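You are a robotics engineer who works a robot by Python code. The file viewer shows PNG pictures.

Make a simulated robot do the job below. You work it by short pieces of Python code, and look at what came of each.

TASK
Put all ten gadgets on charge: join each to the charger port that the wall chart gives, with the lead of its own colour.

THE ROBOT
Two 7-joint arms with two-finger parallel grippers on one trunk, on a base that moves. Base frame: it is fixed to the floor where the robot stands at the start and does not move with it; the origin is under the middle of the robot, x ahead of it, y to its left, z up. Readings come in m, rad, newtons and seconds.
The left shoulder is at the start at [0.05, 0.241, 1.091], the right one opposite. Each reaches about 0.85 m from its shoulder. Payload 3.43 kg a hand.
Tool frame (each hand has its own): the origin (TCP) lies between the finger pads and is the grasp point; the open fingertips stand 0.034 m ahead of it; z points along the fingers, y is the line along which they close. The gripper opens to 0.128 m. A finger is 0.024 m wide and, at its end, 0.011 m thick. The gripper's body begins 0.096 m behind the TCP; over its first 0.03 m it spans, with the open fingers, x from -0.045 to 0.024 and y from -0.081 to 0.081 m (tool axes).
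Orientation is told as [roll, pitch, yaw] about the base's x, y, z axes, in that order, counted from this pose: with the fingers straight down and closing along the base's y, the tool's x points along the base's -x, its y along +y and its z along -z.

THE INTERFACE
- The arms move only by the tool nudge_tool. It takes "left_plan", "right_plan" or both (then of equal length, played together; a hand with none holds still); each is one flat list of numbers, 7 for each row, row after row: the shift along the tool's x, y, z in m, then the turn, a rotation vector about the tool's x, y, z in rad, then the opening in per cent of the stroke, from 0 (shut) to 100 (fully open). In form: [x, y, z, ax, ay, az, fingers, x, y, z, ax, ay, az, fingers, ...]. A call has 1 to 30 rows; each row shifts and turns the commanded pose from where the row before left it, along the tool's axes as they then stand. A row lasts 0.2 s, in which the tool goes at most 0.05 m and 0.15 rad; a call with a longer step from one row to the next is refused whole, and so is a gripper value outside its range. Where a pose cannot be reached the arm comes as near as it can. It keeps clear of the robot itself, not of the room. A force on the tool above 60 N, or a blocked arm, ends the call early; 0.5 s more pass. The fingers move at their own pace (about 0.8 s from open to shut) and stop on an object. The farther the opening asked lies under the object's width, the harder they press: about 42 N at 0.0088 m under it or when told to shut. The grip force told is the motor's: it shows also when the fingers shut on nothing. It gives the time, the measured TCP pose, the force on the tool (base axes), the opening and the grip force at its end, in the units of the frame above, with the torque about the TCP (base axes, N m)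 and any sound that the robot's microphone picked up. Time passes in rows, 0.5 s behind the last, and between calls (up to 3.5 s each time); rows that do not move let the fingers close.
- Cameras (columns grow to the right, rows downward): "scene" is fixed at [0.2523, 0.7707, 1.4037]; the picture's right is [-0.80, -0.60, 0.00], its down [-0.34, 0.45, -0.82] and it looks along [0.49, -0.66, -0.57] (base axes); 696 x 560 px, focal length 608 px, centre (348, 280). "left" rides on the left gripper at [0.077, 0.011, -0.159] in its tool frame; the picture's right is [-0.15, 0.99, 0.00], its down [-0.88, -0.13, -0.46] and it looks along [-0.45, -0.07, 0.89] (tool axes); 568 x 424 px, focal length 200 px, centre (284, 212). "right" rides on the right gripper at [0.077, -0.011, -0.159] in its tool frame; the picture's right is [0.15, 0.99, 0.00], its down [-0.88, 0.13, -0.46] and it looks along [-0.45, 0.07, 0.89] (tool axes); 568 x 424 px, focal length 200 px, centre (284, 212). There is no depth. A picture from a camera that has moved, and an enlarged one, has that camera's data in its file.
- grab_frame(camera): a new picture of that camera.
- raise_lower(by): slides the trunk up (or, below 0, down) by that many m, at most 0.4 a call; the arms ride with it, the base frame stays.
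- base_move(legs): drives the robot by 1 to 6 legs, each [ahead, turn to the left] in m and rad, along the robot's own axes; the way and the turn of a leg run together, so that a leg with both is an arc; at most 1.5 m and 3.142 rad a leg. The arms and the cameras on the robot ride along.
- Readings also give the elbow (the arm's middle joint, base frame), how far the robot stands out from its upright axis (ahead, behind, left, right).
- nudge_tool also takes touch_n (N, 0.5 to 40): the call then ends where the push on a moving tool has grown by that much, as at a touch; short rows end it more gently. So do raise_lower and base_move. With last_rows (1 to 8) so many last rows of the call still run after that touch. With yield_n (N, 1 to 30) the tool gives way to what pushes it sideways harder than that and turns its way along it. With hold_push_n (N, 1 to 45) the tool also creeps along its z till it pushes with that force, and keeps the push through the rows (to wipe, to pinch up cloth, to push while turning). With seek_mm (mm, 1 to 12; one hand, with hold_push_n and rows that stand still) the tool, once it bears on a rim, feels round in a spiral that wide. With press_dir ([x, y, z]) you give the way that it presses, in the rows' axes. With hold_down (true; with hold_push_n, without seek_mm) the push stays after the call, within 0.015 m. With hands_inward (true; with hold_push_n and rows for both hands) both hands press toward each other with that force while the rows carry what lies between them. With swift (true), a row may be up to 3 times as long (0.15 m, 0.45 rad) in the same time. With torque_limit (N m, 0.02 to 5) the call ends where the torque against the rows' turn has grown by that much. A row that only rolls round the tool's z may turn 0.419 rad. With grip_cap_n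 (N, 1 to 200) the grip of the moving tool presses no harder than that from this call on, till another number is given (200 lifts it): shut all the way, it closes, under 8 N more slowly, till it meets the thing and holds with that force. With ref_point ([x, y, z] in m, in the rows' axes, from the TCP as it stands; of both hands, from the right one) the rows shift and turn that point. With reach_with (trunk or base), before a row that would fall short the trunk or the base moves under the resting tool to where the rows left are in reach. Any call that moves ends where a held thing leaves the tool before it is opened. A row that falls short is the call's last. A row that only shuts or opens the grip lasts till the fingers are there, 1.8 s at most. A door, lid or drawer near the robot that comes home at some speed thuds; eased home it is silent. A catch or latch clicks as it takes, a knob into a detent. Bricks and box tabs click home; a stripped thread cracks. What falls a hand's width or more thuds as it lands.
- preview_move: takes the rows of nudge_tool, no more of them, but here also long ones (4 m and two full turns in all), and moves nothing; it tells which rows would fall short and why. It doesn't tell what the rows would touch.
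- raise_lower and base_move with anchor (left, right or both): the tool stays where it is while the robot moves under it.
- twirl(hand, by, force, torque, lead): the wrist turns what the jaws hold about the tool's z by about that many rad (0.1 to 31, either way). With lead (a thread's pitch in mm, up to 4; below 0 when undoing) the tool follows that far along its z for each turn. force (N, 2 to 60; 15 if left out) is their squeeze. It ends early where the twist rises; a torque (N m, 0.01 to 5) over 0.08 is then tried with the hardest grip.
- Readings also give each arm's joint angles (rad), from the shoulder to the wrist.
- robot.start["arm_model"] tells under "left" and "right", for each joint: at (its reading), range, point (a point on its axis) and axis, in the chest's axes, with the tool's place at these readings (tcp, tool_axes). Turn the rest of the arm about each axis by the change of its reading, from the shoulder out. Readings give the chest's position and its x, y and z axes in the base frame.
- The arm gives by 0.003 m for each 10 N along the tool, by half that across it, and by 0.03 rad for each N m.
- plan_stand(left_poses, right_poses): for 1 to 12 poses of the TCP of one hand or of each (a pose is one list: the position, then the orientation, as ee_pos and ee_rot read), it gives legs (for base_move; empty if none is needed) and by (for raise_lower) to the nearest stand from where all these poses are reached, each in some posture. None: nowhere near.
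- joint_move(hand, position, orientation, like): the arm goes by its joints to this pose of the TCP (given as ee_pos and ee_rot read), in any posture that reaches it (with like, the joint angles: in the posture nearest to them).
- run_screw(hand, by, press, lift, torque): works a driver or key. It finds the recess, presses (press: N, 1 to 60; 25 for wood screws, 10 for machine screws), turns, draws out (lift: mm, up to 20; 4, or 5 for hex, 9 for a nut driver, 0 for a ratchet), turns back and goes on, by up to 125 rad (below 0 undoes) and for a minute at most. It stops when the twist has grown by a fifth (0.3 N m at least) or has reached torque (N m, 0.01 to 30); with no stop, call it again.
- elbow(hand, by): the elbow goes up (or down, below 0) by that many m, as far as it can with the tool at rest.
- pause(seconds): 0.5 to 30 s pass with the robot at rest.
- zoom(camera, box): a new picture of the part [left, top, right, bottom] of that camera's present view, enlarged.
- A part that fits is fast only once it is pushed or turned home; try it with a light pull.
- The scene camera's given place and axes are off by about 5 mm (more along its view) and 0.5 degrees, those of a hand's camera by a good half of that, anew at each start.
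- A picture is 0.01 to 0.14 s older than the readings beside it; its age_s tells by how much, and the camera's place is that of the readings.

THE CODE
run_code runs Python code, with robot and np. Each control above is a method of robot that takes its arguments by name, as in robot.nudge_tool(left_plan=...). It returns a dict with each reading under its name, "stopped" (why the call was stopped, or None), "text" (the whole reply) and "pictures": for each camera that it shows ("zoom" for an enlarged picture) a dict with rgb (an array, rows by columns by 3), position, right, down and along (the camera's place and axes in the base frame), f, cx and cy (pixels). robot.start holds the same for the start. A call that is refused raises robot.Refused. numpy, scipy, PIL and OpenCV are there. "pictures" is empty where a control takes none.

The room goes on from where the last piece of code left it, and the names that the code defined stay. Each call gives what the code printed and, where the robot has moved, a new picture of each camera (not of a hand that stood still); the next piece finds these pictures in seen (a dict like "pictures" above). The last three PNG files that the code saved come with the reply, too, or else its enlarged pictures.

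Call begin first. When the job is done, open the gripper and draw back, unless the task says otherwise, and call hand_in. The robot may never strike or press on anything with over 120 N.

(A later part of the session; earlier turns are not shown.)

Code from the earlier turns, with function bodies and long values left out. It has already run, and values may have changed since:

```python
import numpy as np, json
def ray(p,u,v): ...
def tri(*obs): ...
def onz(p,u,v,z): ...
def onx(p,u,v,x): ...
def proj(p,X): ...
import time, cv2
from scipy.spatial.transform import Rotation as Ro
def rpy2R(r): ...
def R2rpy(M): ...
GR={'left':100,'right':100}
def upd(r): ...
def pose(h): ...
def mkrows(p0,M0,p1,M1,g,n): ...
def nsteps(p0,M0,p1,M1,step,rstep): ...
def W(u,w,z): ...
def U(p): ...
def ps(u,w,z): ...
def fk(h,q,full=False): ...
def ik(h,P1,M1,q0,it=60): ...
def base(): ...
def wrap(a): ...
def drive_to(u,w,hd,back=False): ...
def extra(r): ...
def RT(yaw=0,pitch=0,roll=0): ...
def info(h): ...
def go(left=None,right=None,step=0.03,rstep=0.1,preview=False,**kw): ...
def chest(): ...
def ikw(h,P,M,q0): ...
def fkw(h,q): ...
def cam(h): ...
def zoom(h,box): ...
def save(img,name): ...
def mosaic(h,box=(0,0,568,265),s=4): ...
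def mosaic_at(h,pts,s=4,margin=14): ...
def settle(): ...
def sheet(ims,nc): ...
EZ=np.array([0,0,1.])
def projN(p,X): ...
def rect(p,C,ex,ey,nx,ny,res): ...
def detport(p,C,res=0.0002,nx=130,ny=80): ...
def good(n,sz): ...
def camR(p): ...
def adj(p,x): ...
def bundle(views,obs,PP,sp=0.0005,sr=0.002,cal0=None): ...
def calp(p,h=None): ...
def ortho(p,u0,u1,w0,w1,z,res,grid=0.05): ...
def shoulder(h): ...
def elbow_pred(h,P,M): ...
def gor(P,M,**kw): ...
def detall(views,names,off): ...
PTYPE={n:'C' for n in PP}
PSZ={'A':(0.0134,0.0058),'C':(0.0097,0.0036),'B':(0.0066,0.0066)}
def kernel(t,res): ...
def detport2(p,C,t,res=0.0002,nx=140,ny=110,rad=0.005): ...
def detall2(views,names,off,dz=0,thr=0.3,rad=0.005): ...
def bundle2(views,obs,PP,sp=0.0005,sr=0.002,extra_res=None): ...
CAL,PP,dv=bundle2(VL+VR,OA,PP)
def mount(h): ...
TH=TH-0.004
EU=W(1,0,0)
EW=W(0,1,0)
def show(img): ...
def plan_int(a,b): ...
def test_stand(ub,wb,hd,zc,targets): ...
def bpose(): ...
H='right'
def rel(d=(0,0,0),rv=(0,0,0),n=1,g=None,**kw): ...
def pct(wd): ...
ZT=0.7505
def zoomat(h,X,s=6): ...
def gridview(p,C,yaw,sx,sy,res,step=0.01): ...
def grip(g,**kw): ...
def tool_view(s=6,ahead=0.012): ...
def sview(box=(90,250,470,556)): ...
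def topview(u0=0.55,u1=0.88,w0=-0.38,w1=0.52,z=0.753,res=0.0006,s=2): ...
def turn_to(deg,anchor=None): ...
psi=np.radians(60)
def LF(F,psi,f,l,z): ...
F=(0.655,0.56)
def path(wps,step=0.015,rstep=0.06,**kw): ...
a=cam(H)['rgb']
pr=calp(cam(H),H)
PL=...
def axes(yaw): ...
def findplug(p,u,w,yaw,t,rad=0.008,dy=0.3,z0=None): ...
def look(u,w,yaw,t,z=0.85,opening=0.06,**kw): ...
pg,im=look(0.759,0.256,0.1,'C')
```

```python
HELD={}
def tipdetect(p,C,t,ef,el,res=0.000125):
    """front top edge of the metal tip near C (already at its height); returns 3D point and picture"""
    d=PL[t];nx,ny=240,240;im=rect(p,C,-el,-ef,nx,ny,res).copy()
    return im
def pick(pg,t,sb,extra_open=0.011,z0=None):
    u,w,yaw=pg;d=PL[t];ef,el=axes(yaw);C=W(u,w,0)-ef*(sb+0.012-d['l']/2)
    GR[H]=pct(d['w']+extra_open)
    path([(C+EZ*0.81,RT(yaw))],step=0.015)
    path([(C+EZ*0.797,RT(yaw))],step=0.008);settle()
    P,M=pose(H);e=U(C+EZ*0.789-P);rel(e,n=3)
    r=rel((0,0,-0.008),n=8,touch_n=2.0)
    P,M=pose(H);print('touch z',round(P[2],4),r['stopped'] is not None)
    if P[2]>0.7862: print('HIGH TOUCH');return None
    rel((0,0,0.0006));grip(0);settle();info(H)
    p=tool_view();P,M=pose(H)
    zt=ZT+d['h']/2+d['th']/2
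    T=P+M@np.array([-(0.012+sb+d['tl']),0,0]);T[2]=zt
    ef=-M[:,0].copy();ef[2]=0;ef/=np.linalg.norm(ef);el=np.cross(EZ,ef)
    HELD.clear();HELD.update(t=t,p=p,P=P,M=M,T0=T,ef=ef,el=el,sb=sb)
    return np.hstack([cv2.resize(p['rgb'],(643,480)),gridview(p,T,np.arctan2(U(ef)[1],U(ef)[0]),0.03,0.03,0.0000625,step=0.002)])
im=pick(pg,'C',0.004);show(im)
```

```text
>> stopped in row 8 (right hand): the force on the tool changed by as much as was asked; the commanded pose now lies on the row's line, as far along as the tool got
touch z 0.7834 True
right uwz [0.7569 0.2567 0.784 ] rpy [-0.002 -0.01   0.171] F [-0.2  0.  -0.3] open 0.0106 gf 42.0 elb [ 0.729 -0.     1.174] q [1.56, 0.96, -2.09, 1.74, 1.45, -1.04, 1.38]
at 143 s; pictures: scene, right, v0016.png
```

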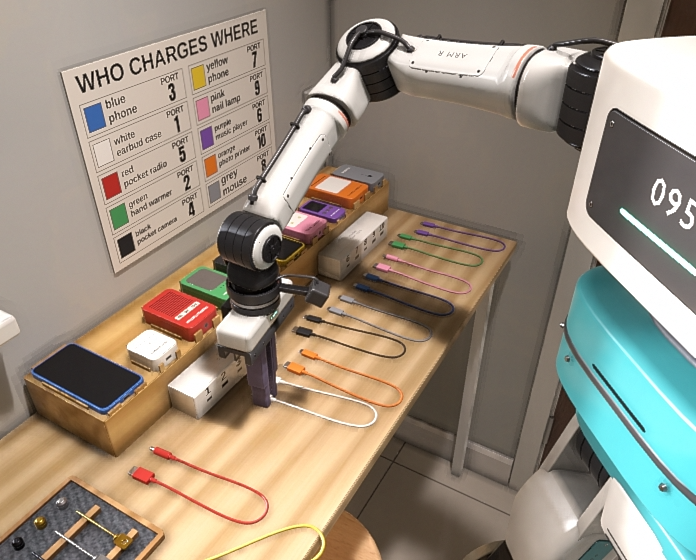

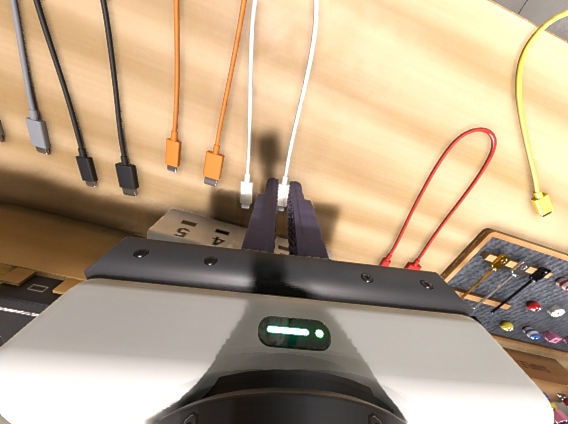

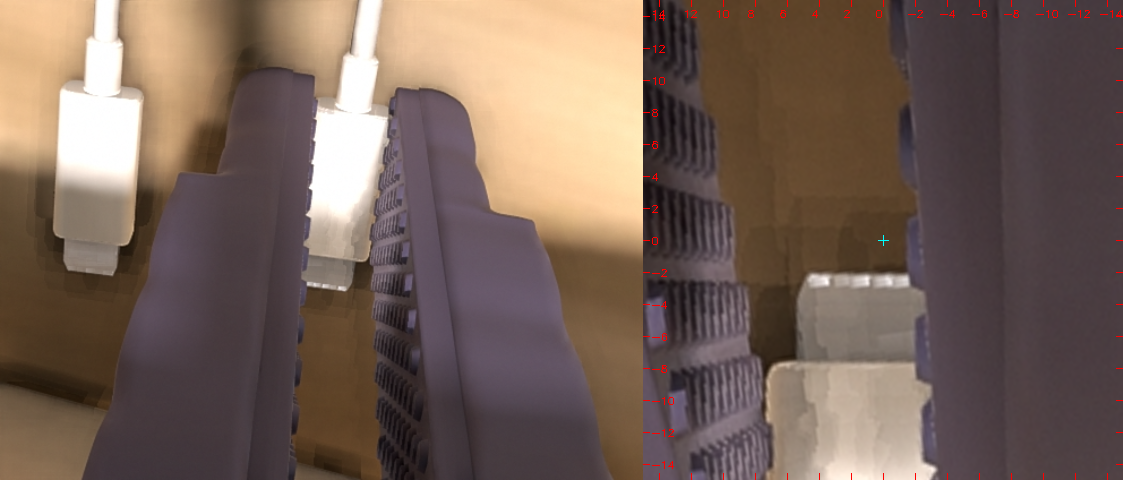

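```python
ZT=0.7502
def settip(df,dl):
    """df,dl: offset (mm) of the tip's top front edge middle from the grid centre"""
    p=HELD['p'];d=PL[HELD['t']];T=HELD['T0']+HELD['ef']*df*1e-3+HELD['el']*dl*1e-3
    Rc=camR(p);HELD['top_c']=Rc.T@(T-p['position']);HELD['tip_c']=Rc.T@(T-EZ*d['th']/2-p['position'])
    HELD['ax_c']=Rc.T@np.array([HELD['ef'],HELD['el'],EZ]).T
    HELD['tip_t']=HELD['M'].T@(T-EZ*d['th']/2-HELD['P'])
    HELD['Mrel']=np.array([HELD['ef'],HELD['el'],EZ])@HELD['M']   # tool axes in plug axes
    print('tip_c',HELD['tip_c'],'tip_t',HELD['tip_t'],'cam z',p['position'][2])
def plug_pose(u,w,z,yaw=0,pitch=0):
    """tool pose that puts the held plug's tip at u,w,z"""
    M=Ro.from_euler('z',TH+yaw).as_matrix()@Ro.from_euler('y',pitch).as_matrix()@HELD['Mrel']
    return W(u,w,z)-M@HELD['tip_t'],M
def align_view(n,rad=0.004,s=6):
    p=zoomat(H,PP[n]-0.004*EU,s);Rc=camR(p)
    o,uv,sc,X=detport2(p,PP[n],PTYPE[n],rad=rad)
    T=p['position']+Rc@HELD['tip_c'];A=Rc@HELD['ax_c']
    if uv is not None and sc>0.2:
        oo,dd=ray(p,*uv);Xp=oo+dd*((PP[n]-oo)@dd)
    else: Xp=PP[n];print('port not seen')
    e=U(Xp-T);yaw=np.arctan2(U(A[:,0])[1],U(A[:,0])[0]);pit=-np.arcsin(A[2,0]);rol=np.arcsin(A[2,1])
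    print(n,'score %.2f'%sc,'port-map mm',np.round(U(Xp-PP[n])*1e3,2),'port-tip mm',np.round(e*1e3,2),'ypr',np.round([yaw,pit,rol],3))
    im=cv2.resize(p['rgb'],None,fx=1.5,fy=1.5,interpolation=cv2.INTER_CUBIC);d=PL[HELD['t']]
    def P2(X): return tuple(int(round(v*1.5*16-8)) for v in proj(p,X))
    top=p['position']+Rc@HELD['top_c']
    for sg in(1,-1): cv2.line(im,P2(top+sg*A[:,1]*d['tw']/2),P2(top+sg*A[:,1]*(d['tw']/2+0.002)),(255,0,0),1,cv2.LINE_AA,4)
    cv2.circle(im,P2(top),32,(255,0,0),1,cv2.LINE_AA,4);cv2.circle(im,P2(Xp),32,(0,255,0),1,cv2.LINE_AA,4)
    return e,(yaw,pit,rol),im,sc
settip(-2.0,1.2)
pu=U(PP['p1'])
path([plug_pose(0.775,0.262,0.785,0.15),plug_pose(0.785,pu[1],0.785),plug_pose(pu[0]-0.008,pu[1],pu[2])],step=0.012);settle();info(H)
e,ypr,im,sc=align_view('p1');show(im);show(zoomat('scene',PP['p1'])['rgb'])
```

```text
tip_c [-0.0044 -0.0019  0.2148] tip_t [-0.0199  0.0013  0.0304] cam z 0.9445152139830405
right uwz [0.7843 0.3097 0.7983] rpy [-0.004 -0.011  0.005] F [0.2 0.4 1.6] open 0.0106 gf 42.0 elb [0.731 0.047 1.173] q [1.55, 0.8, -2.03, 1.53, 1.56, -1.1, 1.46]
p1 score 0.41 port-map mm [0.63 0.64 0.39] port-tip mm [ 8.79  1.35 -0.1 ] ypr [ 0.002 -0.002  0.   ]
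at 146 s; pictures: scene, right, v0017.png, v0018.png
```

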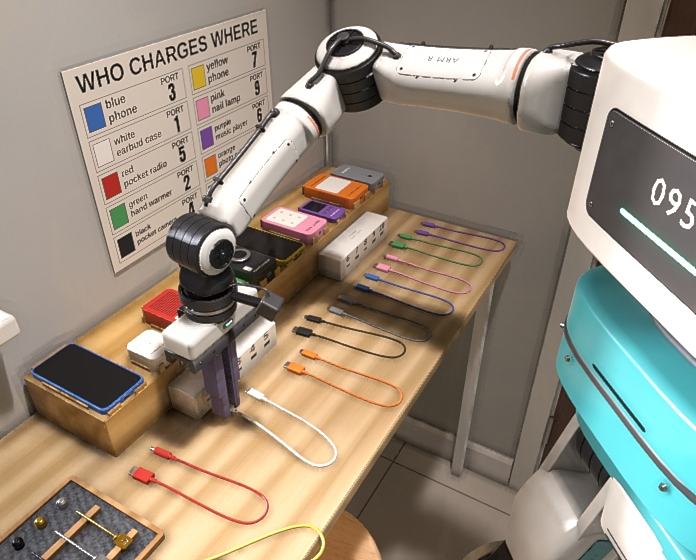

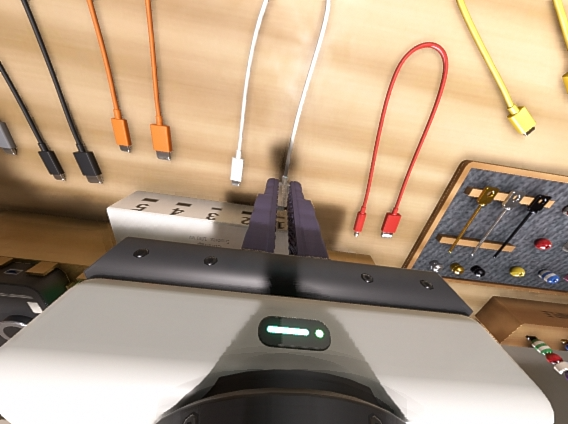

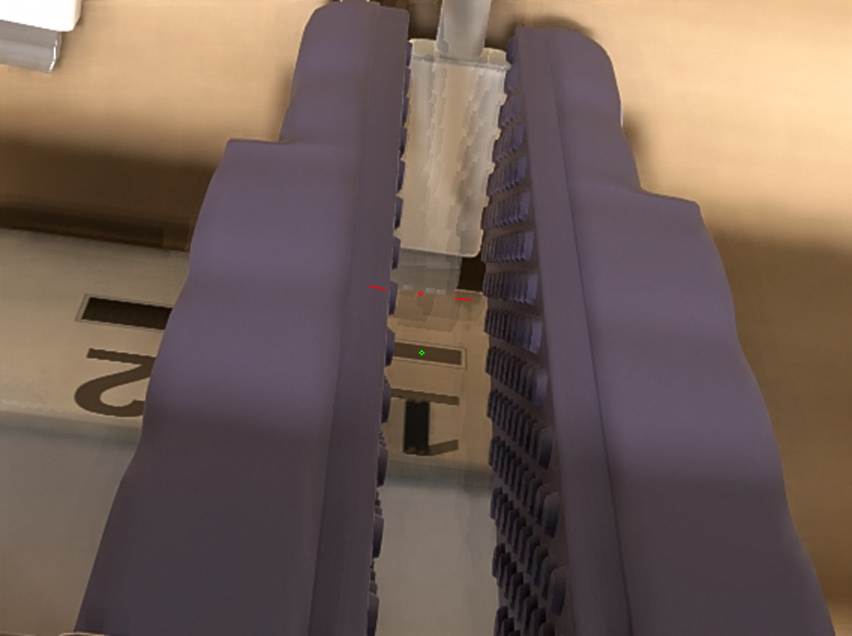

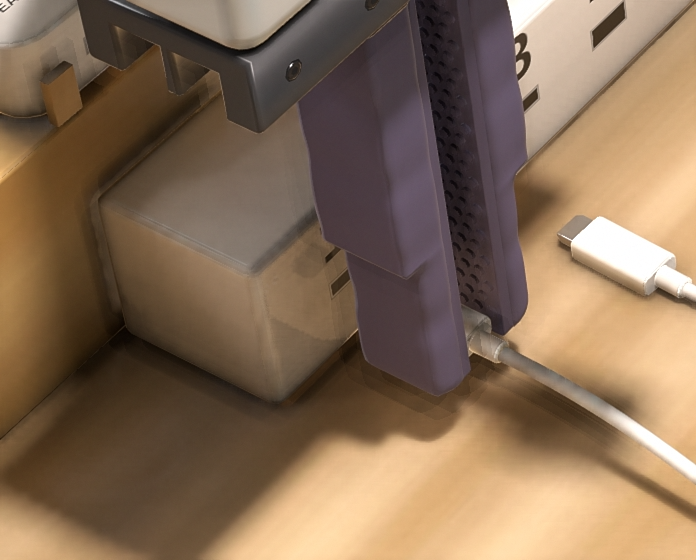

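```python
rel((e[0]-0.004,e[1],e[2]),n=3);settle()
e,ypr,im,sc=align_view('p1');info(H)
P0=U(pose(H)[0]);gap=e[0]
if abs(e[1])>0.0003: rel((0,e[1],0),n=2)
r=rel((gap+0.004,0,0),n=12,touch_n=4);info(H)
print('advance mm',(U(pose(H)[0])-P0)*1e3,'gap',gap*1e3)
e2,ypr,im2,sc=align_view('p1');show(np.hstack([im,im2]))
```

```text
p1 score 0.38 port-map mm [-0.95  0.25 -0.5 ] port-tip mm [ 3.55 -0.    1.5 ] ypr [ 0.002 -0.    -0.002]
right uwz [0.7877 0.3111 0.7999] rpy [-0.004 -0.011  0.005] F [ 0.4  0.1 -0.2] open 0.0106 gf 41.6 elb [0.73  0.05  1.169] q [1.54, 0.8, -2.02, 1.51, 1.57, -1.1, 1.44]
  >> stopped in row 10 (right hand): the force on the tool changed by as much as was asked; the commanded pose now lies on the row's line, as far along as the tool got
right uwz [0.7917 0.3097 0.7991] rpy [-0.005  0.     0.005] F [-1.3  0.1 -0.5] open 0.0106 gf 42.1 elb [0.73  0.048 1.17 ] q [1.54, 0.79, -2.01, 1.48, 1.59, -1.11, 1.42]
advance mm [ 4.067  -1.3818 -0.8   ] gap 3.547302485154857
p1 score 0.63 port-map mm [-0.64  0.96 -0.27] port-tip mm [0.56 2.14 1.37] ypr [ 0.003  0.012 -0.003]
at 150 s; pictures: scene, right, v0019.png
```

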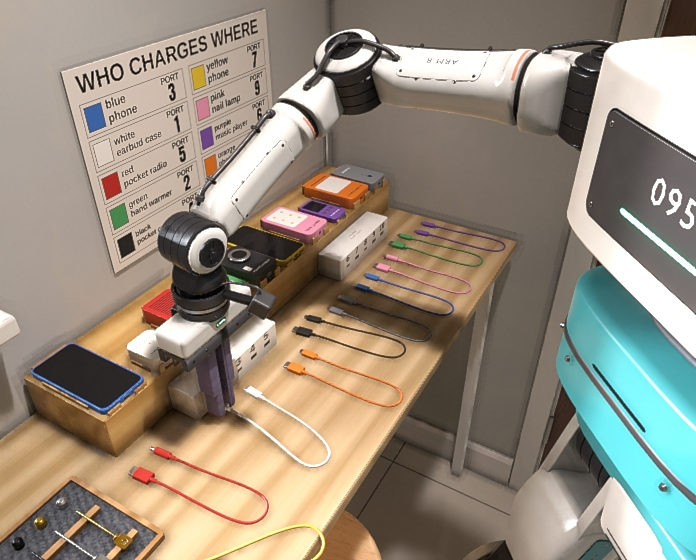

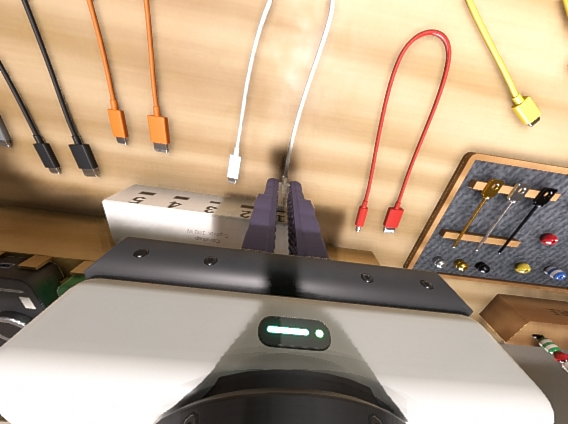

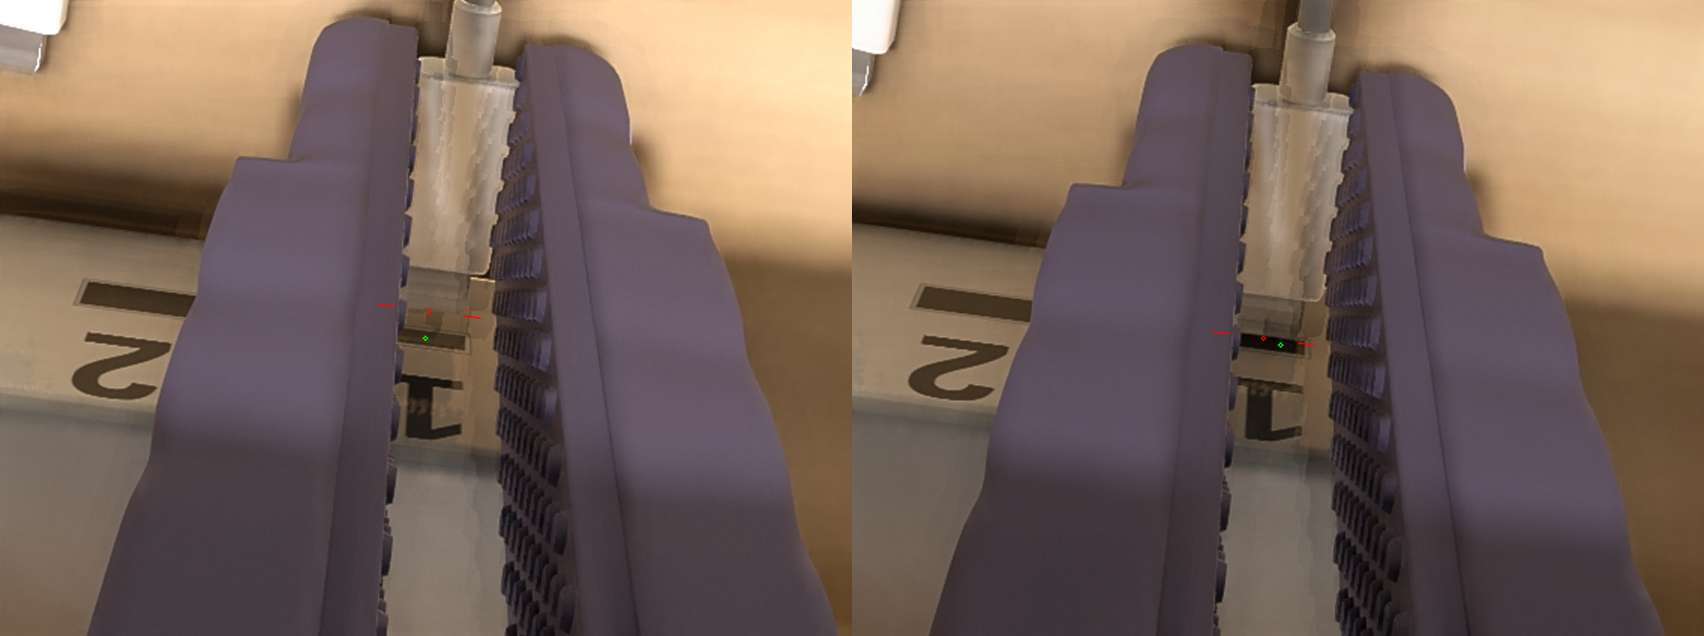

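```python
def portview(n,res=0.0000625,sx=0.03,sy=0.022,p=None):
    p=p or zoomat(H,PP[n]-0.004*EU,6)
    nx,ny=int(sx/res),int(sy/res);im=rect(p,PP[n],-EW,-EZ,nx,ny,res).copy()
    im=np.clip(im*(150/max(60,np.percentile(im,90))),0,255).astype(np.uint8) if np.percentile(im,90)<150 else im
    for k in range(-14,15,2):
        x=int(round((nx-1)/2-k*1e-3/res));y=int(round((ny-1)/2-k*1e-3/res))
        cv2.line(im,(x,0),(x,6),(255,0,0),1);cv2.putText(im,'%d'%k,(x-8,17),0,0.35,(255,0,0),1)
        cv2.line(im,(0,y),(6,y),(255,0,0),1);cv2.putText(im,'%d'%k,(8,y+4),0,0.35,(255,0,0),1)
    return im
a=portview('p1')
rel((-0.002,0,0),n=2);rel((0,0,0.0025),n=2);settle();info(H)
b=portview('p1');P0=U(pose(H)[0])
r=rel((0.006,0,0),n=12,touch_n=4);info(H)
print('advance mm',(U(pose(H)[0])-P0)*1e3)
show(np.hstack([a,b,portview('p1')]))
```

```text
right uwz [0.789  0.3101 0.8013] rpy [-0.002 -0.008  0.004] F [ 0.   0.3 -1.5] open 0.0106 gf 42.0 elb [0.732 0.046 1.169] q [1.54, 0.8, -2.01, 1.51, 1.57, -1.11, 1.44]
  >> stopped in row 9 (right hand): the force on the tool changed by as much as was asked; the commanded pose now lies on the row's line, as far along as the tool got
right uwz [0.7915 0.3088 0.8007] rpy [-0.001  0.001  0.006] F [-0.6  0.6 -0.7] open 0.0106 gf 41.7 elb [0.731 0.048 1.172] q [1.54, 0.8, -2.01, 1.49, 1.59, -1.11, 1.42]
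advance mm [ 2.5656 -1.3069 -0.6   ]
at 154 s; pictures: scene, v0020.png
```

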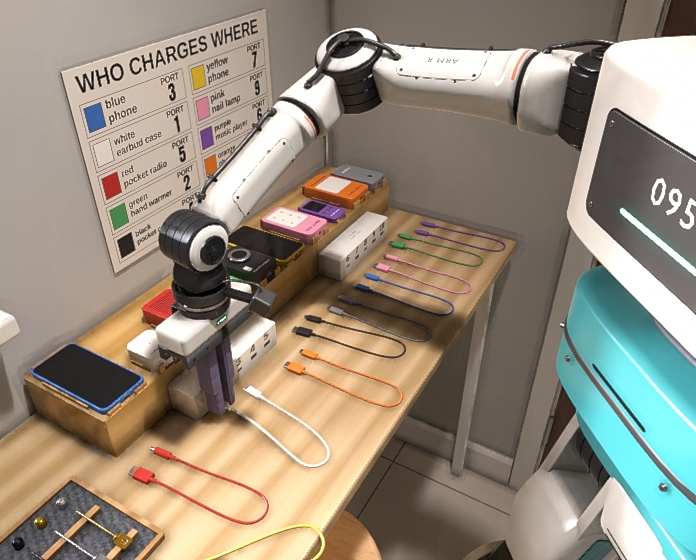

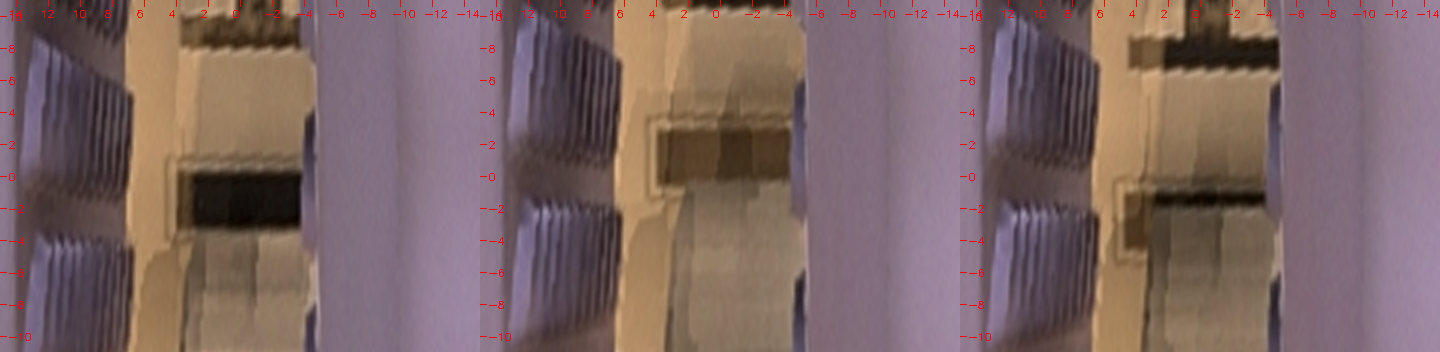

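```python
rel((-0.0008,0.0008,0.0003),n=2);P0=U(pose(H)[0])
a=portview('p1')
def seek(F=15,mm=2,rows=5):
    P,M=pose(H);d=M.T@EU
    r=upd(robot.nudge_tool(right_plan=[0,0,0,0,0,0,0]*rows,hold_push_n=F,seek_mm=mm,press_dir=[float(x) for x in d]));extra(r);return r
r=seek(15,2);info(H);print(r['text'])
print('advance mm',(U(pose(H)[0])-P0)*1e3)
show(np.hstack([a,portview('p1')]));show(tool_view()['rgb'])
```

```text
>> the right tool went since the first touch: [0.0082, 0.0015, 0.0017]
  >> heard: snap
  >> stopped in row 5 (right hand): it sank and bears again, or is held from two sides; the commanded pose is now the measured one
right uwz [0.8009 0.3122 0.8026] rpy [-0.009  0.109  0.01 ] F [-2.5 -2.7  1.3] open 0.0106 gf 42.3 elb [0.729 0.06  1.162] q [1.5, 0.77, -1.95, 1.32, 1.74, -1.18, 1.23]
clock: 158.7
left_ee_pos: [0.0758, 0.6869, 0.9095]
left_ee_rot: [-0.002, -0.002, 1.344]
left_force: [0.1, -0.5, -0.3]
left_mean force: [0.01, -0.03, 0.05]
left_wrist_torque: [0.02, 0.01, 0.02]
left_gripper_width: 0.1281
left_grip_force: 0.1
left_joint angles: [1.854, 1.778, -1.984, 2.346, -1.707, 1.511, -2.061]
left_elbow: [-0.2075, 0.5887, 1.1672]
right_ee_pos: [0.7592, 0.4031, 0.8026]
right_ee_rot: [-0.009, 0.109, 0.126]
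right_force: [-2.2, -3.0, 1.3]
right_mean force: [-8.61, -2.35, 0.46]
right_wrist_torque: [-0.03, 0.06, -0.01]
right_gripper_width: 0.0106
right_grip_force: 42.3
right_joint angles: [1.496, 0.77, -1.946, 1.325, 1.735, -1.185, 1.232]
right_elbow: [0.7172, 0.1439, 1.1625]
right joints allow a turn about the tool's z of: [1.745, -4.189]
the right tool went since the first touch: [0.0082, 0.0015, 0.0017]
trunk travel left (down, up): [-0.357, 0.044]
robot x, y, heading: [0.2014, 0.221, 0.848]
stands out: [0.58, 0.28, 0.613, 0.513]
chest position: [0.1979, 0.222, 1.1858]
chest axes: [[0.661, 0.7504, 0.0004], [-0.7504, 0.661, 0.0], [-0.0003, -0.0003, 1.0]]
heard: snap
stops so far: 1
stopped in row 5 (right hand): it sank and bears again, or is held from two sides; the commanded pose is now the measured one
advance mm [9.5147 3.0151 2.    ]
at 159 s; pictures: scene, right, v0021.png, v0022.png
```

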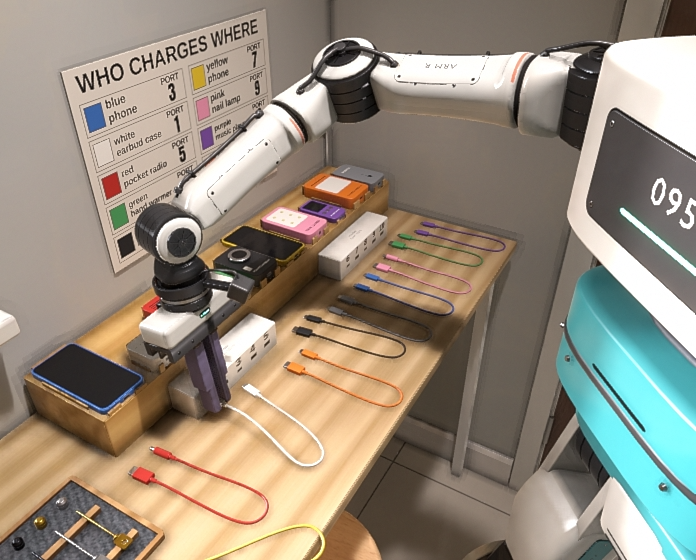

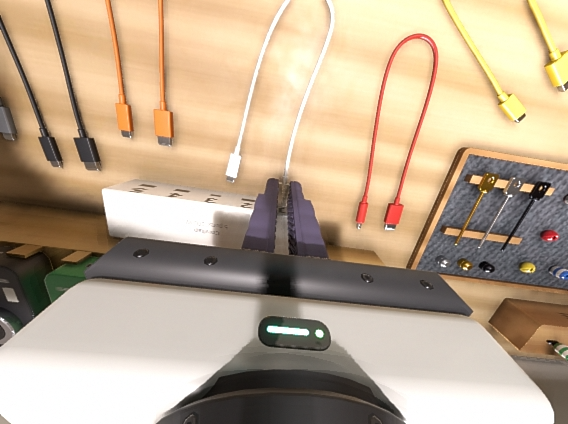

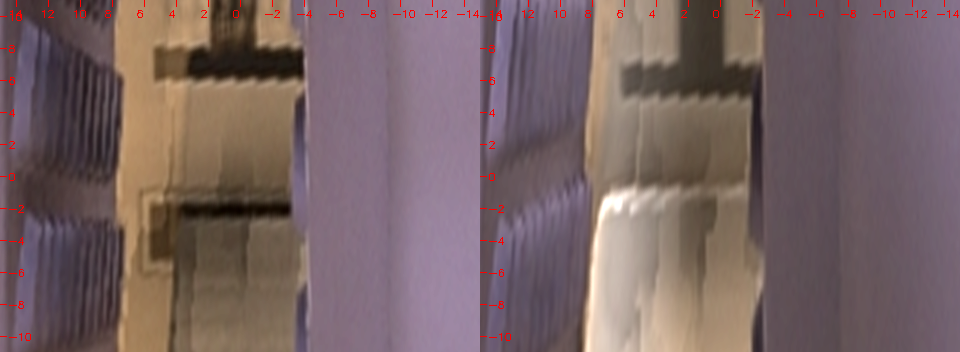

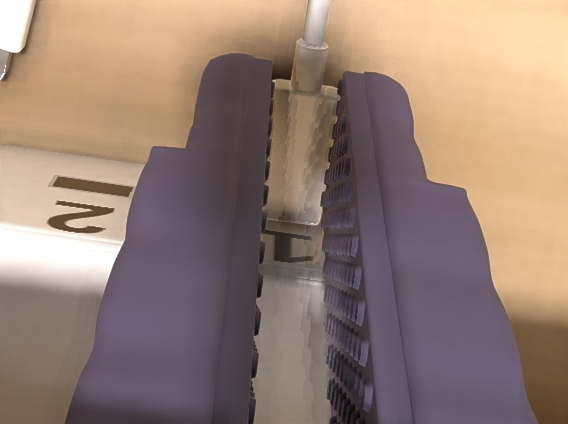

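```python
P0=U(pose(H)[0])
r=rel((-0.006,0,0),n=8,touch_n=5);info(H);print((U(pose(H)[0])-P0)*1e3)
def release(t,back=0.004,up=0.05,gap=0.008):
    grip(pct(PL[t]['w']+gap));settle()
    rel((-back,0,0.004),n=1);rel((0,0,up),n=4)
release('C');info(H)
GR[H]=pct(0.06);path([(W(0.775,0.27,0.87),RT())]);settle()
show(zoomat('scene',PP['p1'])['rgb']);show(zoomat(H,W(0.79,0.29,0.765),4)['rgb'])
```

```text
>> stopped in row 6 (right hand): the force on the tool changed by as much as was asked; the commanded pose now lies on the row's line, as far along as the tool got
right uwz [0.8005 0.3121 0.8024] rpy [-0.007  0.099  0.01 ] F [ 0.4 -0.7  0.3] open 0.0106 gf 42.3 elb [0.73  0.056 1.162] q [1.5, 0.78, -1.95, 1.34, 1.72, -1.18, 1.25]
[-0.4089 -0.0529 -0.2   ]
right uwz [0.7979 0.3118 0.8567] rpy [-0.002  0.111  0.008] F [ 0.2  0.3 -0.1] open 0.0197 gf 0.0 elb [0.732 0.04  1.183] q [1.59, 0.83, -1.9, 1.42, 1.74, -1.29, 1.28]
at 165 s; pictures: scene, right, v0023.png, v0024.png
```

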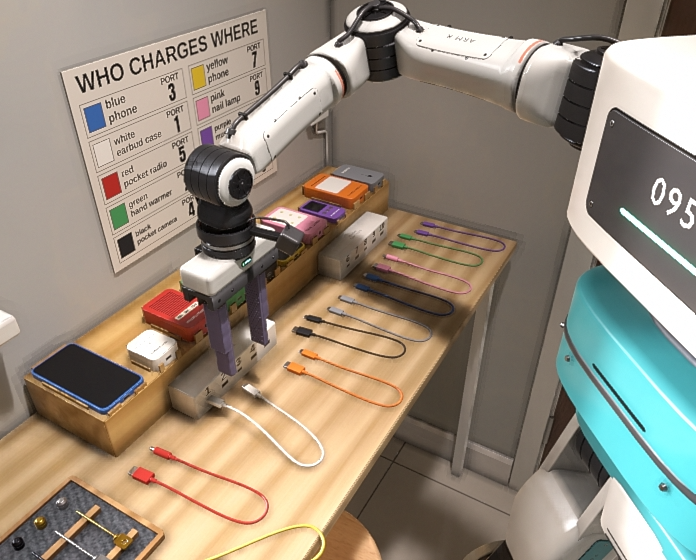

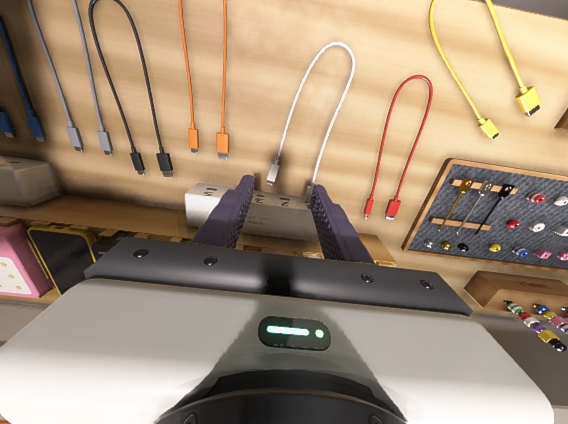

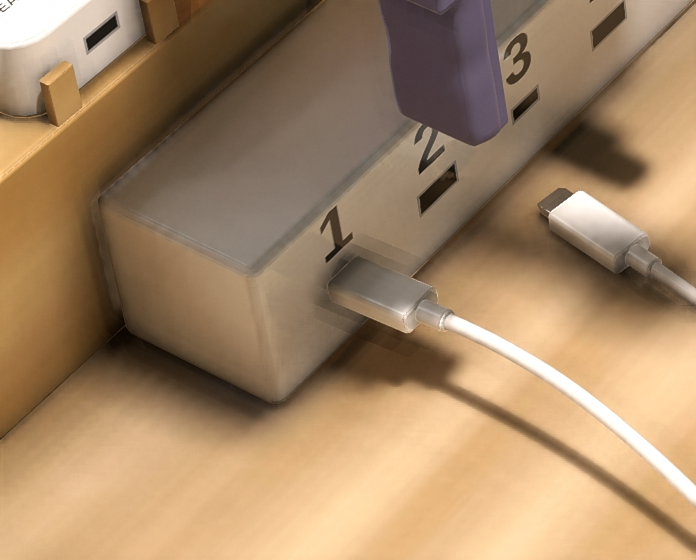

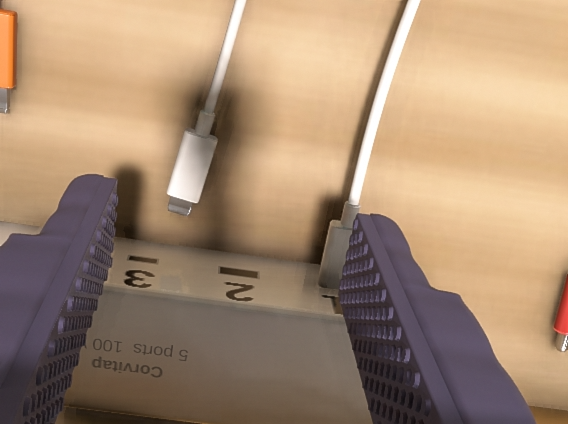

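```python
zs=zoomat('scene',PP['p3']+0.0*EW);im=rect(zs,PP['p3'],-EW,-EZ,900,560,0.0001).copy()
for k in range(-26,27,2):
    y=int(round(279.5-k*10));cv2.line(im,(0,y),(10,y),(255,0,0),1);cv2.putText(im,'%d'%k,(12,y+4),0,0.4,(255,0,0),1)
show(im)
def look2(u,w,yaw,t,**kw):
    pg,im=look(u,w,yaw,t,**kw)
    X=W(pg[0],pg[1],ZT+PL[t]['h']*0.75)
    try: im=np.hstack([im,gridview(zoomat('scene',X),X,pg[2],0.06,0.06,0.000125)])
    except Exception as ex: print(ex)
    return pg,im
pg,im=look2(0.777,0.256,-0.15,'C',rad=0.012,opening=0.09);show(im)
```

```text
plug [ 0.7814  0.2552 -0.18  ]
at 167 s; pictures: scene, right, v0025.png, v0026.png
```

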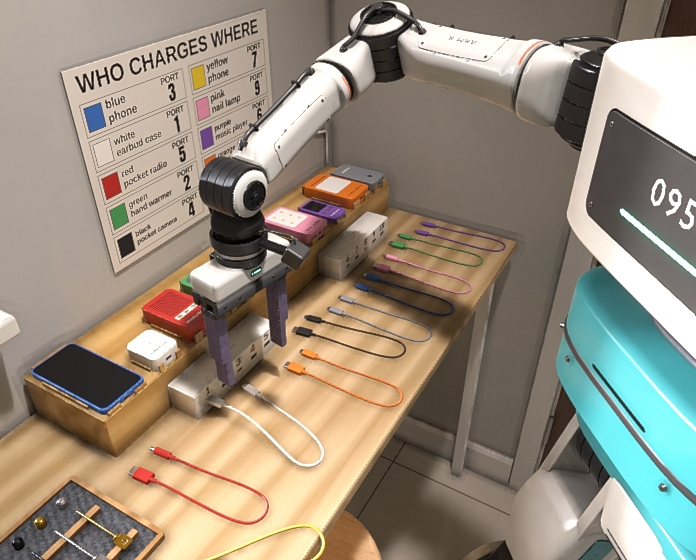

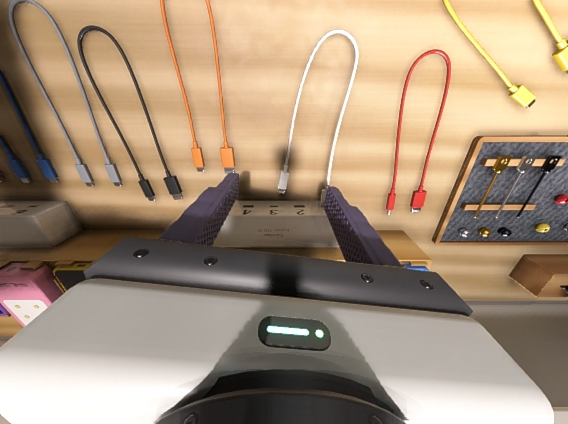

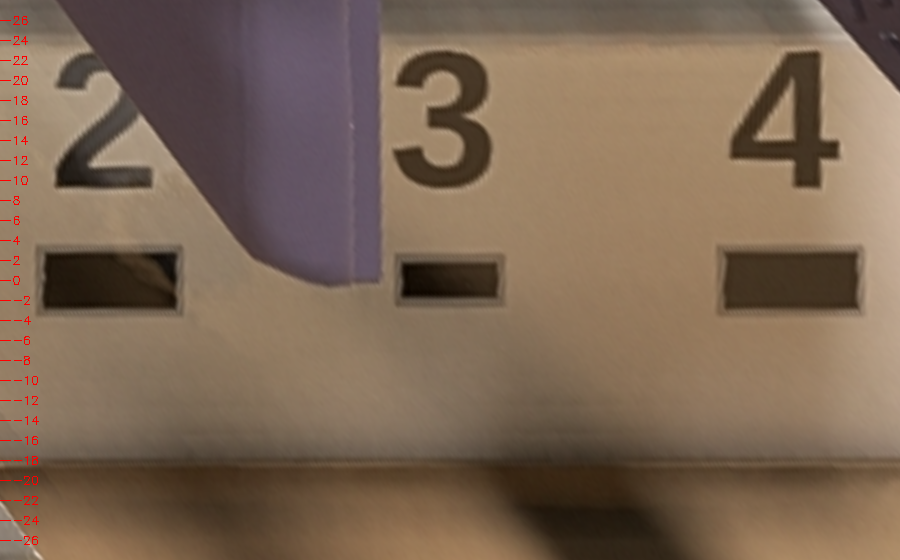

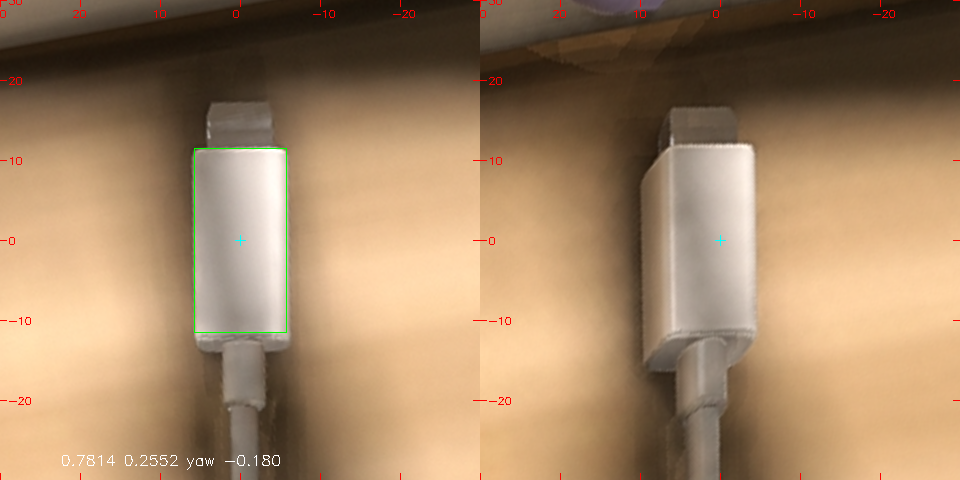

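```python
im=pick(pg,'C',0.007);show(im)
```

```text
>> stopped in row 8 (right hand): the force on the tool changed by as much as was asked; the commanded pose now lies on the row's line, as far along as the tool got
touch z 0.7836 True
right uwz [0.7735 0.2585 0.7857] rpy [ 0.001  0.002 -0.179] F [0.4 0.1 0.6] open 0.0104 gf 42.5 elb [ 0.729 -0.003  1.166] q [1.5, 0.96, -2.01, 1.67, 1.47, -1.08, 1.65]
at 174 s; pictures: scene, right, v0027.png
```

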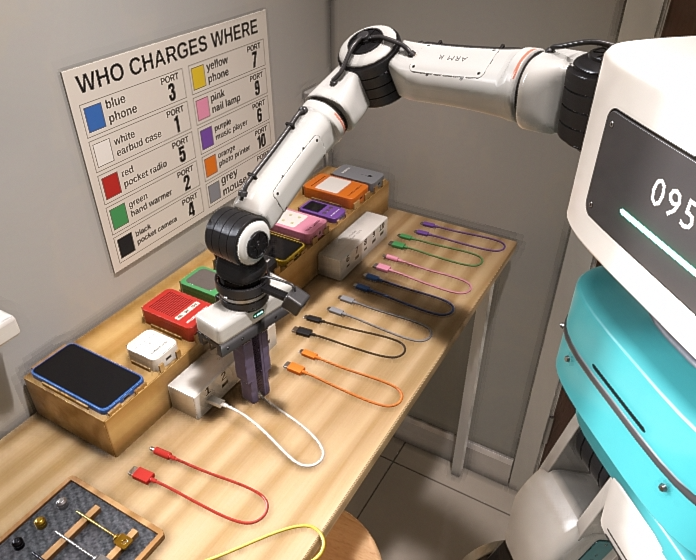

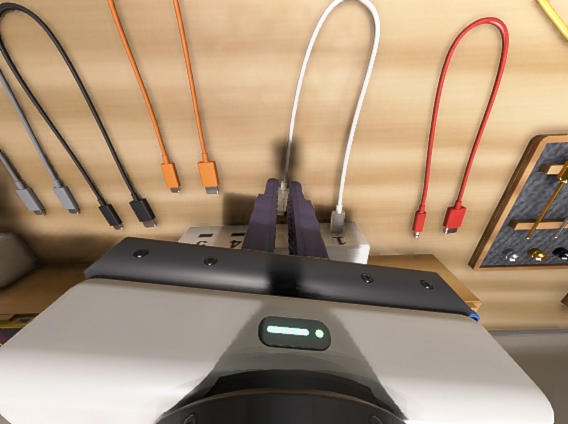

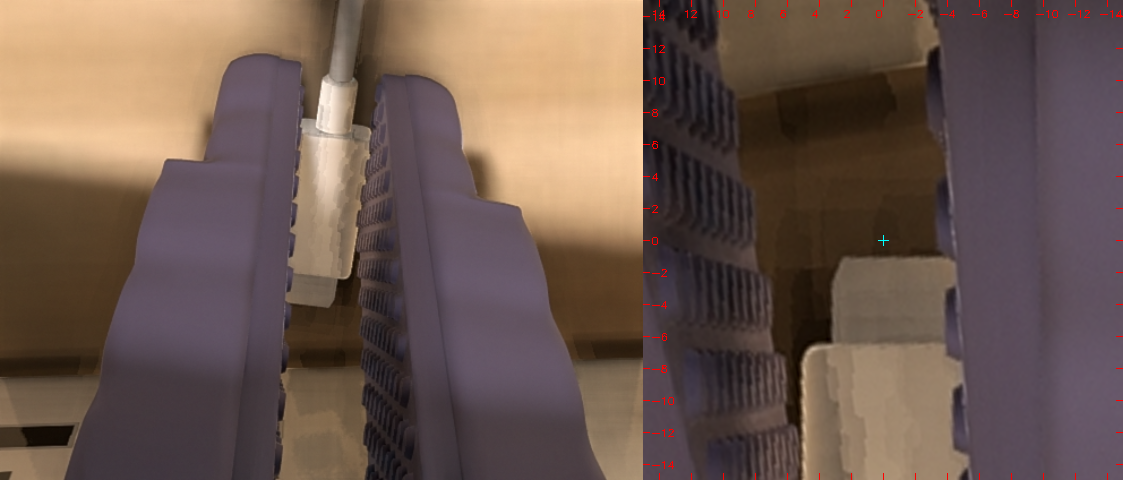

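```python
CAMZ=[0.9445]
def settip(df,dl):
    p=HELD['p'];d=PL[HELD['t']];T=HELD['T0']+HELD['ef']*df*1e-3+HELD['el']*dl*1e-3
    Rc=camR(p);M=HELD['M']
    hz=p['position'][2]-HELD['P'][2];CAMZ.append(p['position'][2]-0.077*M[2,0])
    camz=np.mean(CAMZ)+0.077*M[2,0]
    v=T-p['position'];v=v*(T[2]-camz)/v[2]
    HELD['top_c']=Rc.T@v;HELD['tip_c']=Rc.T@(v-EZ*d['th']/2)
    HELD['ax_c']=Rc.T@np.array([HELD['ef'],HELD['el'],EZ]).T
    tt=M.T@(T-HELD['P']);HELD['tip_t']=np.array([tt[0],0,0.034-d['h']/2])
    HELD['Mrel']=np.array([HELD['ef'],HELD['el'],EZ])@M
    print('tip_c',HELD['tip_c'],'tip_t',HELD['tip_t'],'cam z',round(CAMZ[-1],4))
ZB=0.001
def approach(n,via=(),touch=2.5):
    pu=U(PP[n])
    path(list(via)+[plug_pose(pu[0]-0.012,pu[1],pu[2]+ZB)],step=0.015)
    path([plug_pose(pu[0]-0.007,pu[1],pu[2]+ZB)],step=0.004);settle();info(H)
    e,ypr,im,sc=align_view(n);HELD['e']=e
    return e,im
def feel(dist,touch=2.5):
    P0=U(pose(H)[0]);r=rel((dist,0,0),n=min(30,int(dist/0.0005)+1),touch_n=touch)
    print('advance mm',np.round((U(pose(H)[0])-P0)*1e3,1));info(H);return r
settip(-1.0,-0.95)
e,im=approach('white',[plug_pose(0.785,0.26,0.83,-0.1),plug_pose(0.83,0.32,0.835)]);show(im)
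```

```text
tip_c [-0.005   0.0029  0.217 ] tip_t [-0.0243  0.      0.0308] cam z 0.9453
right uwz [0.8362 0.3217 0.8624] rpy [-0.     0.005  0.001] F [-0.6  0.4 -0.8] open 0.0104 gf 42.4 elb [0.731 0.049 1.185] q [1.6, 0.79, -1.9, 1.34, 1.67, -1.28, 1.27]
port not seen
white score 0.18 port-map mm [0. 0. 0.] port-tip mm [ 7.8   2.09 -1.3 ] ypr [ 0.001  0.006 -0.001]
at 178 s; pictures: scene, right, v0028.png
```

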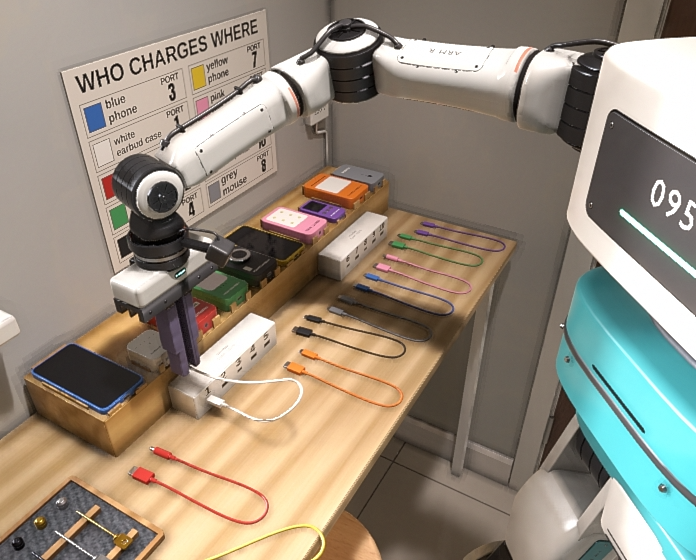

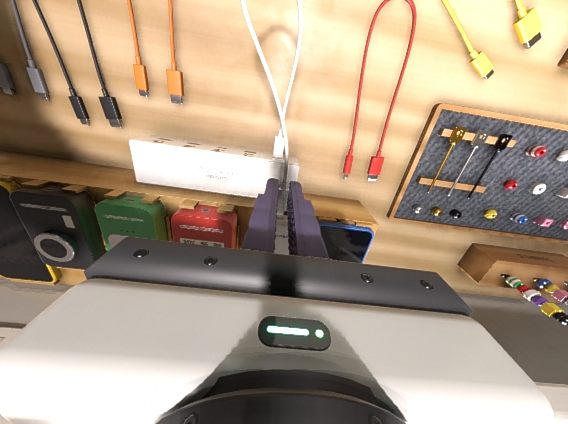

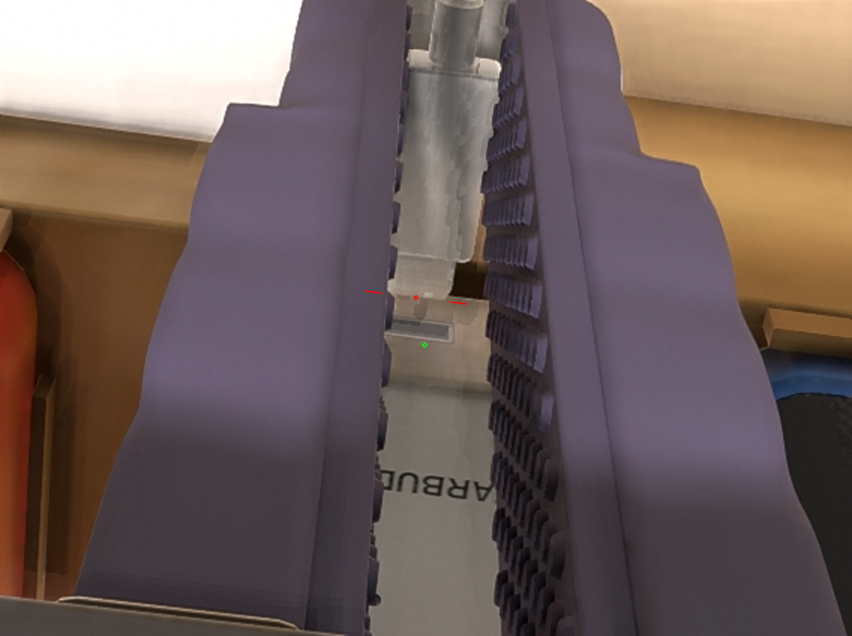

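```python
def detport3(p,C,t,res=0.0002,nx=140,ny=150,rw=0.004,rz=0.0075):
    im=rect(p,C,-EW,-EZ,nx,ny,res);g=np.log(im.astype(np.float32).mean(2)+20)
    a,b=PSZ[t];kx=int(a/2/res)+8;ky=int(b/2/res)+10
    yy,xx=np.mgrid[-ky:ky+1,-kx:kx+1]*res
    def dg(sd,s,m):
        k=sd/s*np.exp(-sd**2/2/s**2)*m;k[k>0]/=k[k>0].sum();k[k<0]/=-k[k<0].sum();return k.astype(np.float32)
    if t=='B': sc=cv2.filter2D(g,-1,dg(np.hypot(xx,yy)-a/2,0.00035,xx<0.0025))
    else:
        s1=cv2.filter2D(g,-1,dg(-xx-a/2,0.00025,np.abs(yy)<b/2-0.0003))
        m=(xx>-a/2+0.0003)&(xx<0.001)
        s2=cv2.filter2D(g,-1,dg(yy-b/2,0.0004,m));s3=cv2.filter2D(g,-1,dg(-yy-b/2,0.0004,m))
        sc=(np.maximum(s1,1e-3)*np.maximum(s2,1e-3)*np.maximum(s3,1e-3))**(1/3)
    yy,xx=np.mgrid[:ny,:nx];m=(np.abs(xx-nx/2)*res<rw)&(np.abs(yy-ny/2)*res<rz)
    j,i=np.unravel_index(np.where(m,sc,-1).argmax(),sc.shape)
    pk=lambda a,b,c:float(np.clip(0.5*(a-c)/(a-2*b+c-1e-9),-.5,.5))
    x=i+pk(*sc[j,i-1:i+2]);y=j+pk(*sc[j-1:j+2,i])
    X=C-EW*(x-(nx-1)/2)*res-EZ*(y-(ny-1)/2)*res
    return proj(p,X),float(sc[j,i]),X
def align_view(n,s=6):
    P,M=pose(H);p=zoomat(H,P+M@HELD['tip_t'],s);Rc=camR(p);t=PTYPE[n]
    uv,sc,X=detport3(p,PP[n],t)
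    T=p['position']+Rc@HELD['tip_c'];A=Rc@HELD['ax_c']
    oo,dd=ray(p,*uv);Xp=oo+dd*((PP[n]-oo)@dd)
    e=U(Xp-T);yaw=np.arctan2(U(A[:,0])[1],U(A[:,0])[0]);pit=-np.arcsin(A[2,0]);rol=np.arcsin(A[2,1])
    print(n,'score %.2f'%sc,'port-map',np.round(U(Xp-PP[n])*1e3,1),'port-tip',np.round(e*1e3,1),'by ee',np.round(U(PP[n]-P-M@HELD['tip_t'])*1e3,1),'ypr',np.round([yaw,pit,rol],3))
    c=proj(p,T);x0=int(c[0]-110);y0=int(c[1]-110);k=2.2
    im=cv2.resize(p['rgb'][y0:y0+220,x0:x0+220],None,fx=k,fy=k,interpolation=cv2.INTER_CUBIC);d=PL[HELD['t']]
    im=np.clip(im*max(1,min(2.5,150/np.percentile(im,90))),0,255).astype(np.uint8)
    def P2(X): return tuple(int(round(v*k*16-8)) for v in proj(p,X)-[x0,y0])
    top=p['position']+Rc@HELD['top_c']
    for sg in(1,-1): cv2.line(im,P2(top+sg*A[:,1]*d['tw']/2),P2(top+sg*A[:,1]*(d['tw']/2+0.002)),(255,0,0),1,cv2.LINE_AA,4)
    cv2.circle(im,P2(Xp),32,(0,255,0),1,cv2.LINE_AA,4)
    cv2.line(im,P2(Xp+EW*PSZ[t][0]/2+EZ*0.003),P2(Xp+EW*PSZ[t][0]/2+EZ*0.006),(0,255,0),1,cv2.LINE_AA,4)
    return e,(yaw,pit,rol),im,sc
e,ypr,im,sc=align_view('white');show(im)
```

```text
white score 0.25 port-map [-1.6 -2.1 -1. ] port-tip [ 6.2  0.  -2.3] by ee [ 6.5 -0.7 -1.1] ypr [ 0.001  0.006 -0.001]
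at 178 s; pictures: v0029.png
```

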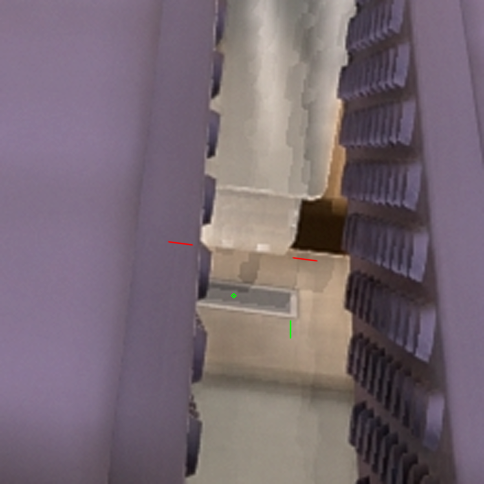

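```python
def faceview(n):
    P,M=pose(H);p=zoomat(H,P+M@HELD['tip_t'],6);Rc=camR(p)
    top=p['position']+Rc@HELD['top_c'];C=top-EZ*PL[HELD['t']]['th']/2
    res=0.00005;nx,ny=400,484;im=rect(p,C,-EW,-EZ,nx,ny,res).copy()
    sub=im[:,60:300];im=np.clip(im*max(1,min(3,170/np.percentile(sub,90))),0,255).astype(np.uint8)
    for k in range(-12,13):
        x=int(round((nx-1)/2-k*1e-3/res));y=int(round((ny-1)/2-k*1e-3/res))
        cv2.line(im,(x,0),(x,6),(255,0,0),1);cv2.line(im,(0,y),(6,y),(255,0,0),1)
        if k%2==0: cv2.putText(im,'%d'%k,(x-8,17),0,0.35,(255,0,0),1);cv2.putText(im,'%d'%k,(8,y+4),0,0.35,(255,0,0),1)
    a,b=PSZ[PTYPE[n]]
    x=int(round((nx-1)/2-a/2/res));y=int(round((ny-1)/2-b/2/res))
    cv2.line(im,(x,y-60),(x,y-30),(0,255,0),1);cv2.line(im,(x-50,y),(x-20,y),(0,255,0),1);cv2.line(im,(x-50,ny-1-y),(x-20,ny-1-y),(0,255,0),1)
    return im
r=feel(0.010);show(faceview('white'))
```

```text
>> stopped in row 8 (right hand): the force on the tool changed by as much as was asked; the commanded pose now lies on the row's line, as far along as the tool got
advance mm [ 1.7 -0.2  0.4]
right uwz [0.8379 0.3215 0.8628] rpy [-0.     0.005  0.001] F [-0.1  0.  -0.6] open 0.0104 gf 42.1 elb [0.733 0.054 1.184] q [1.6, 0.79, -1.9, 1.33, 1.67, -1.28, 1.26]
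at 180 s; pictures: scene, right, v0030.png
```

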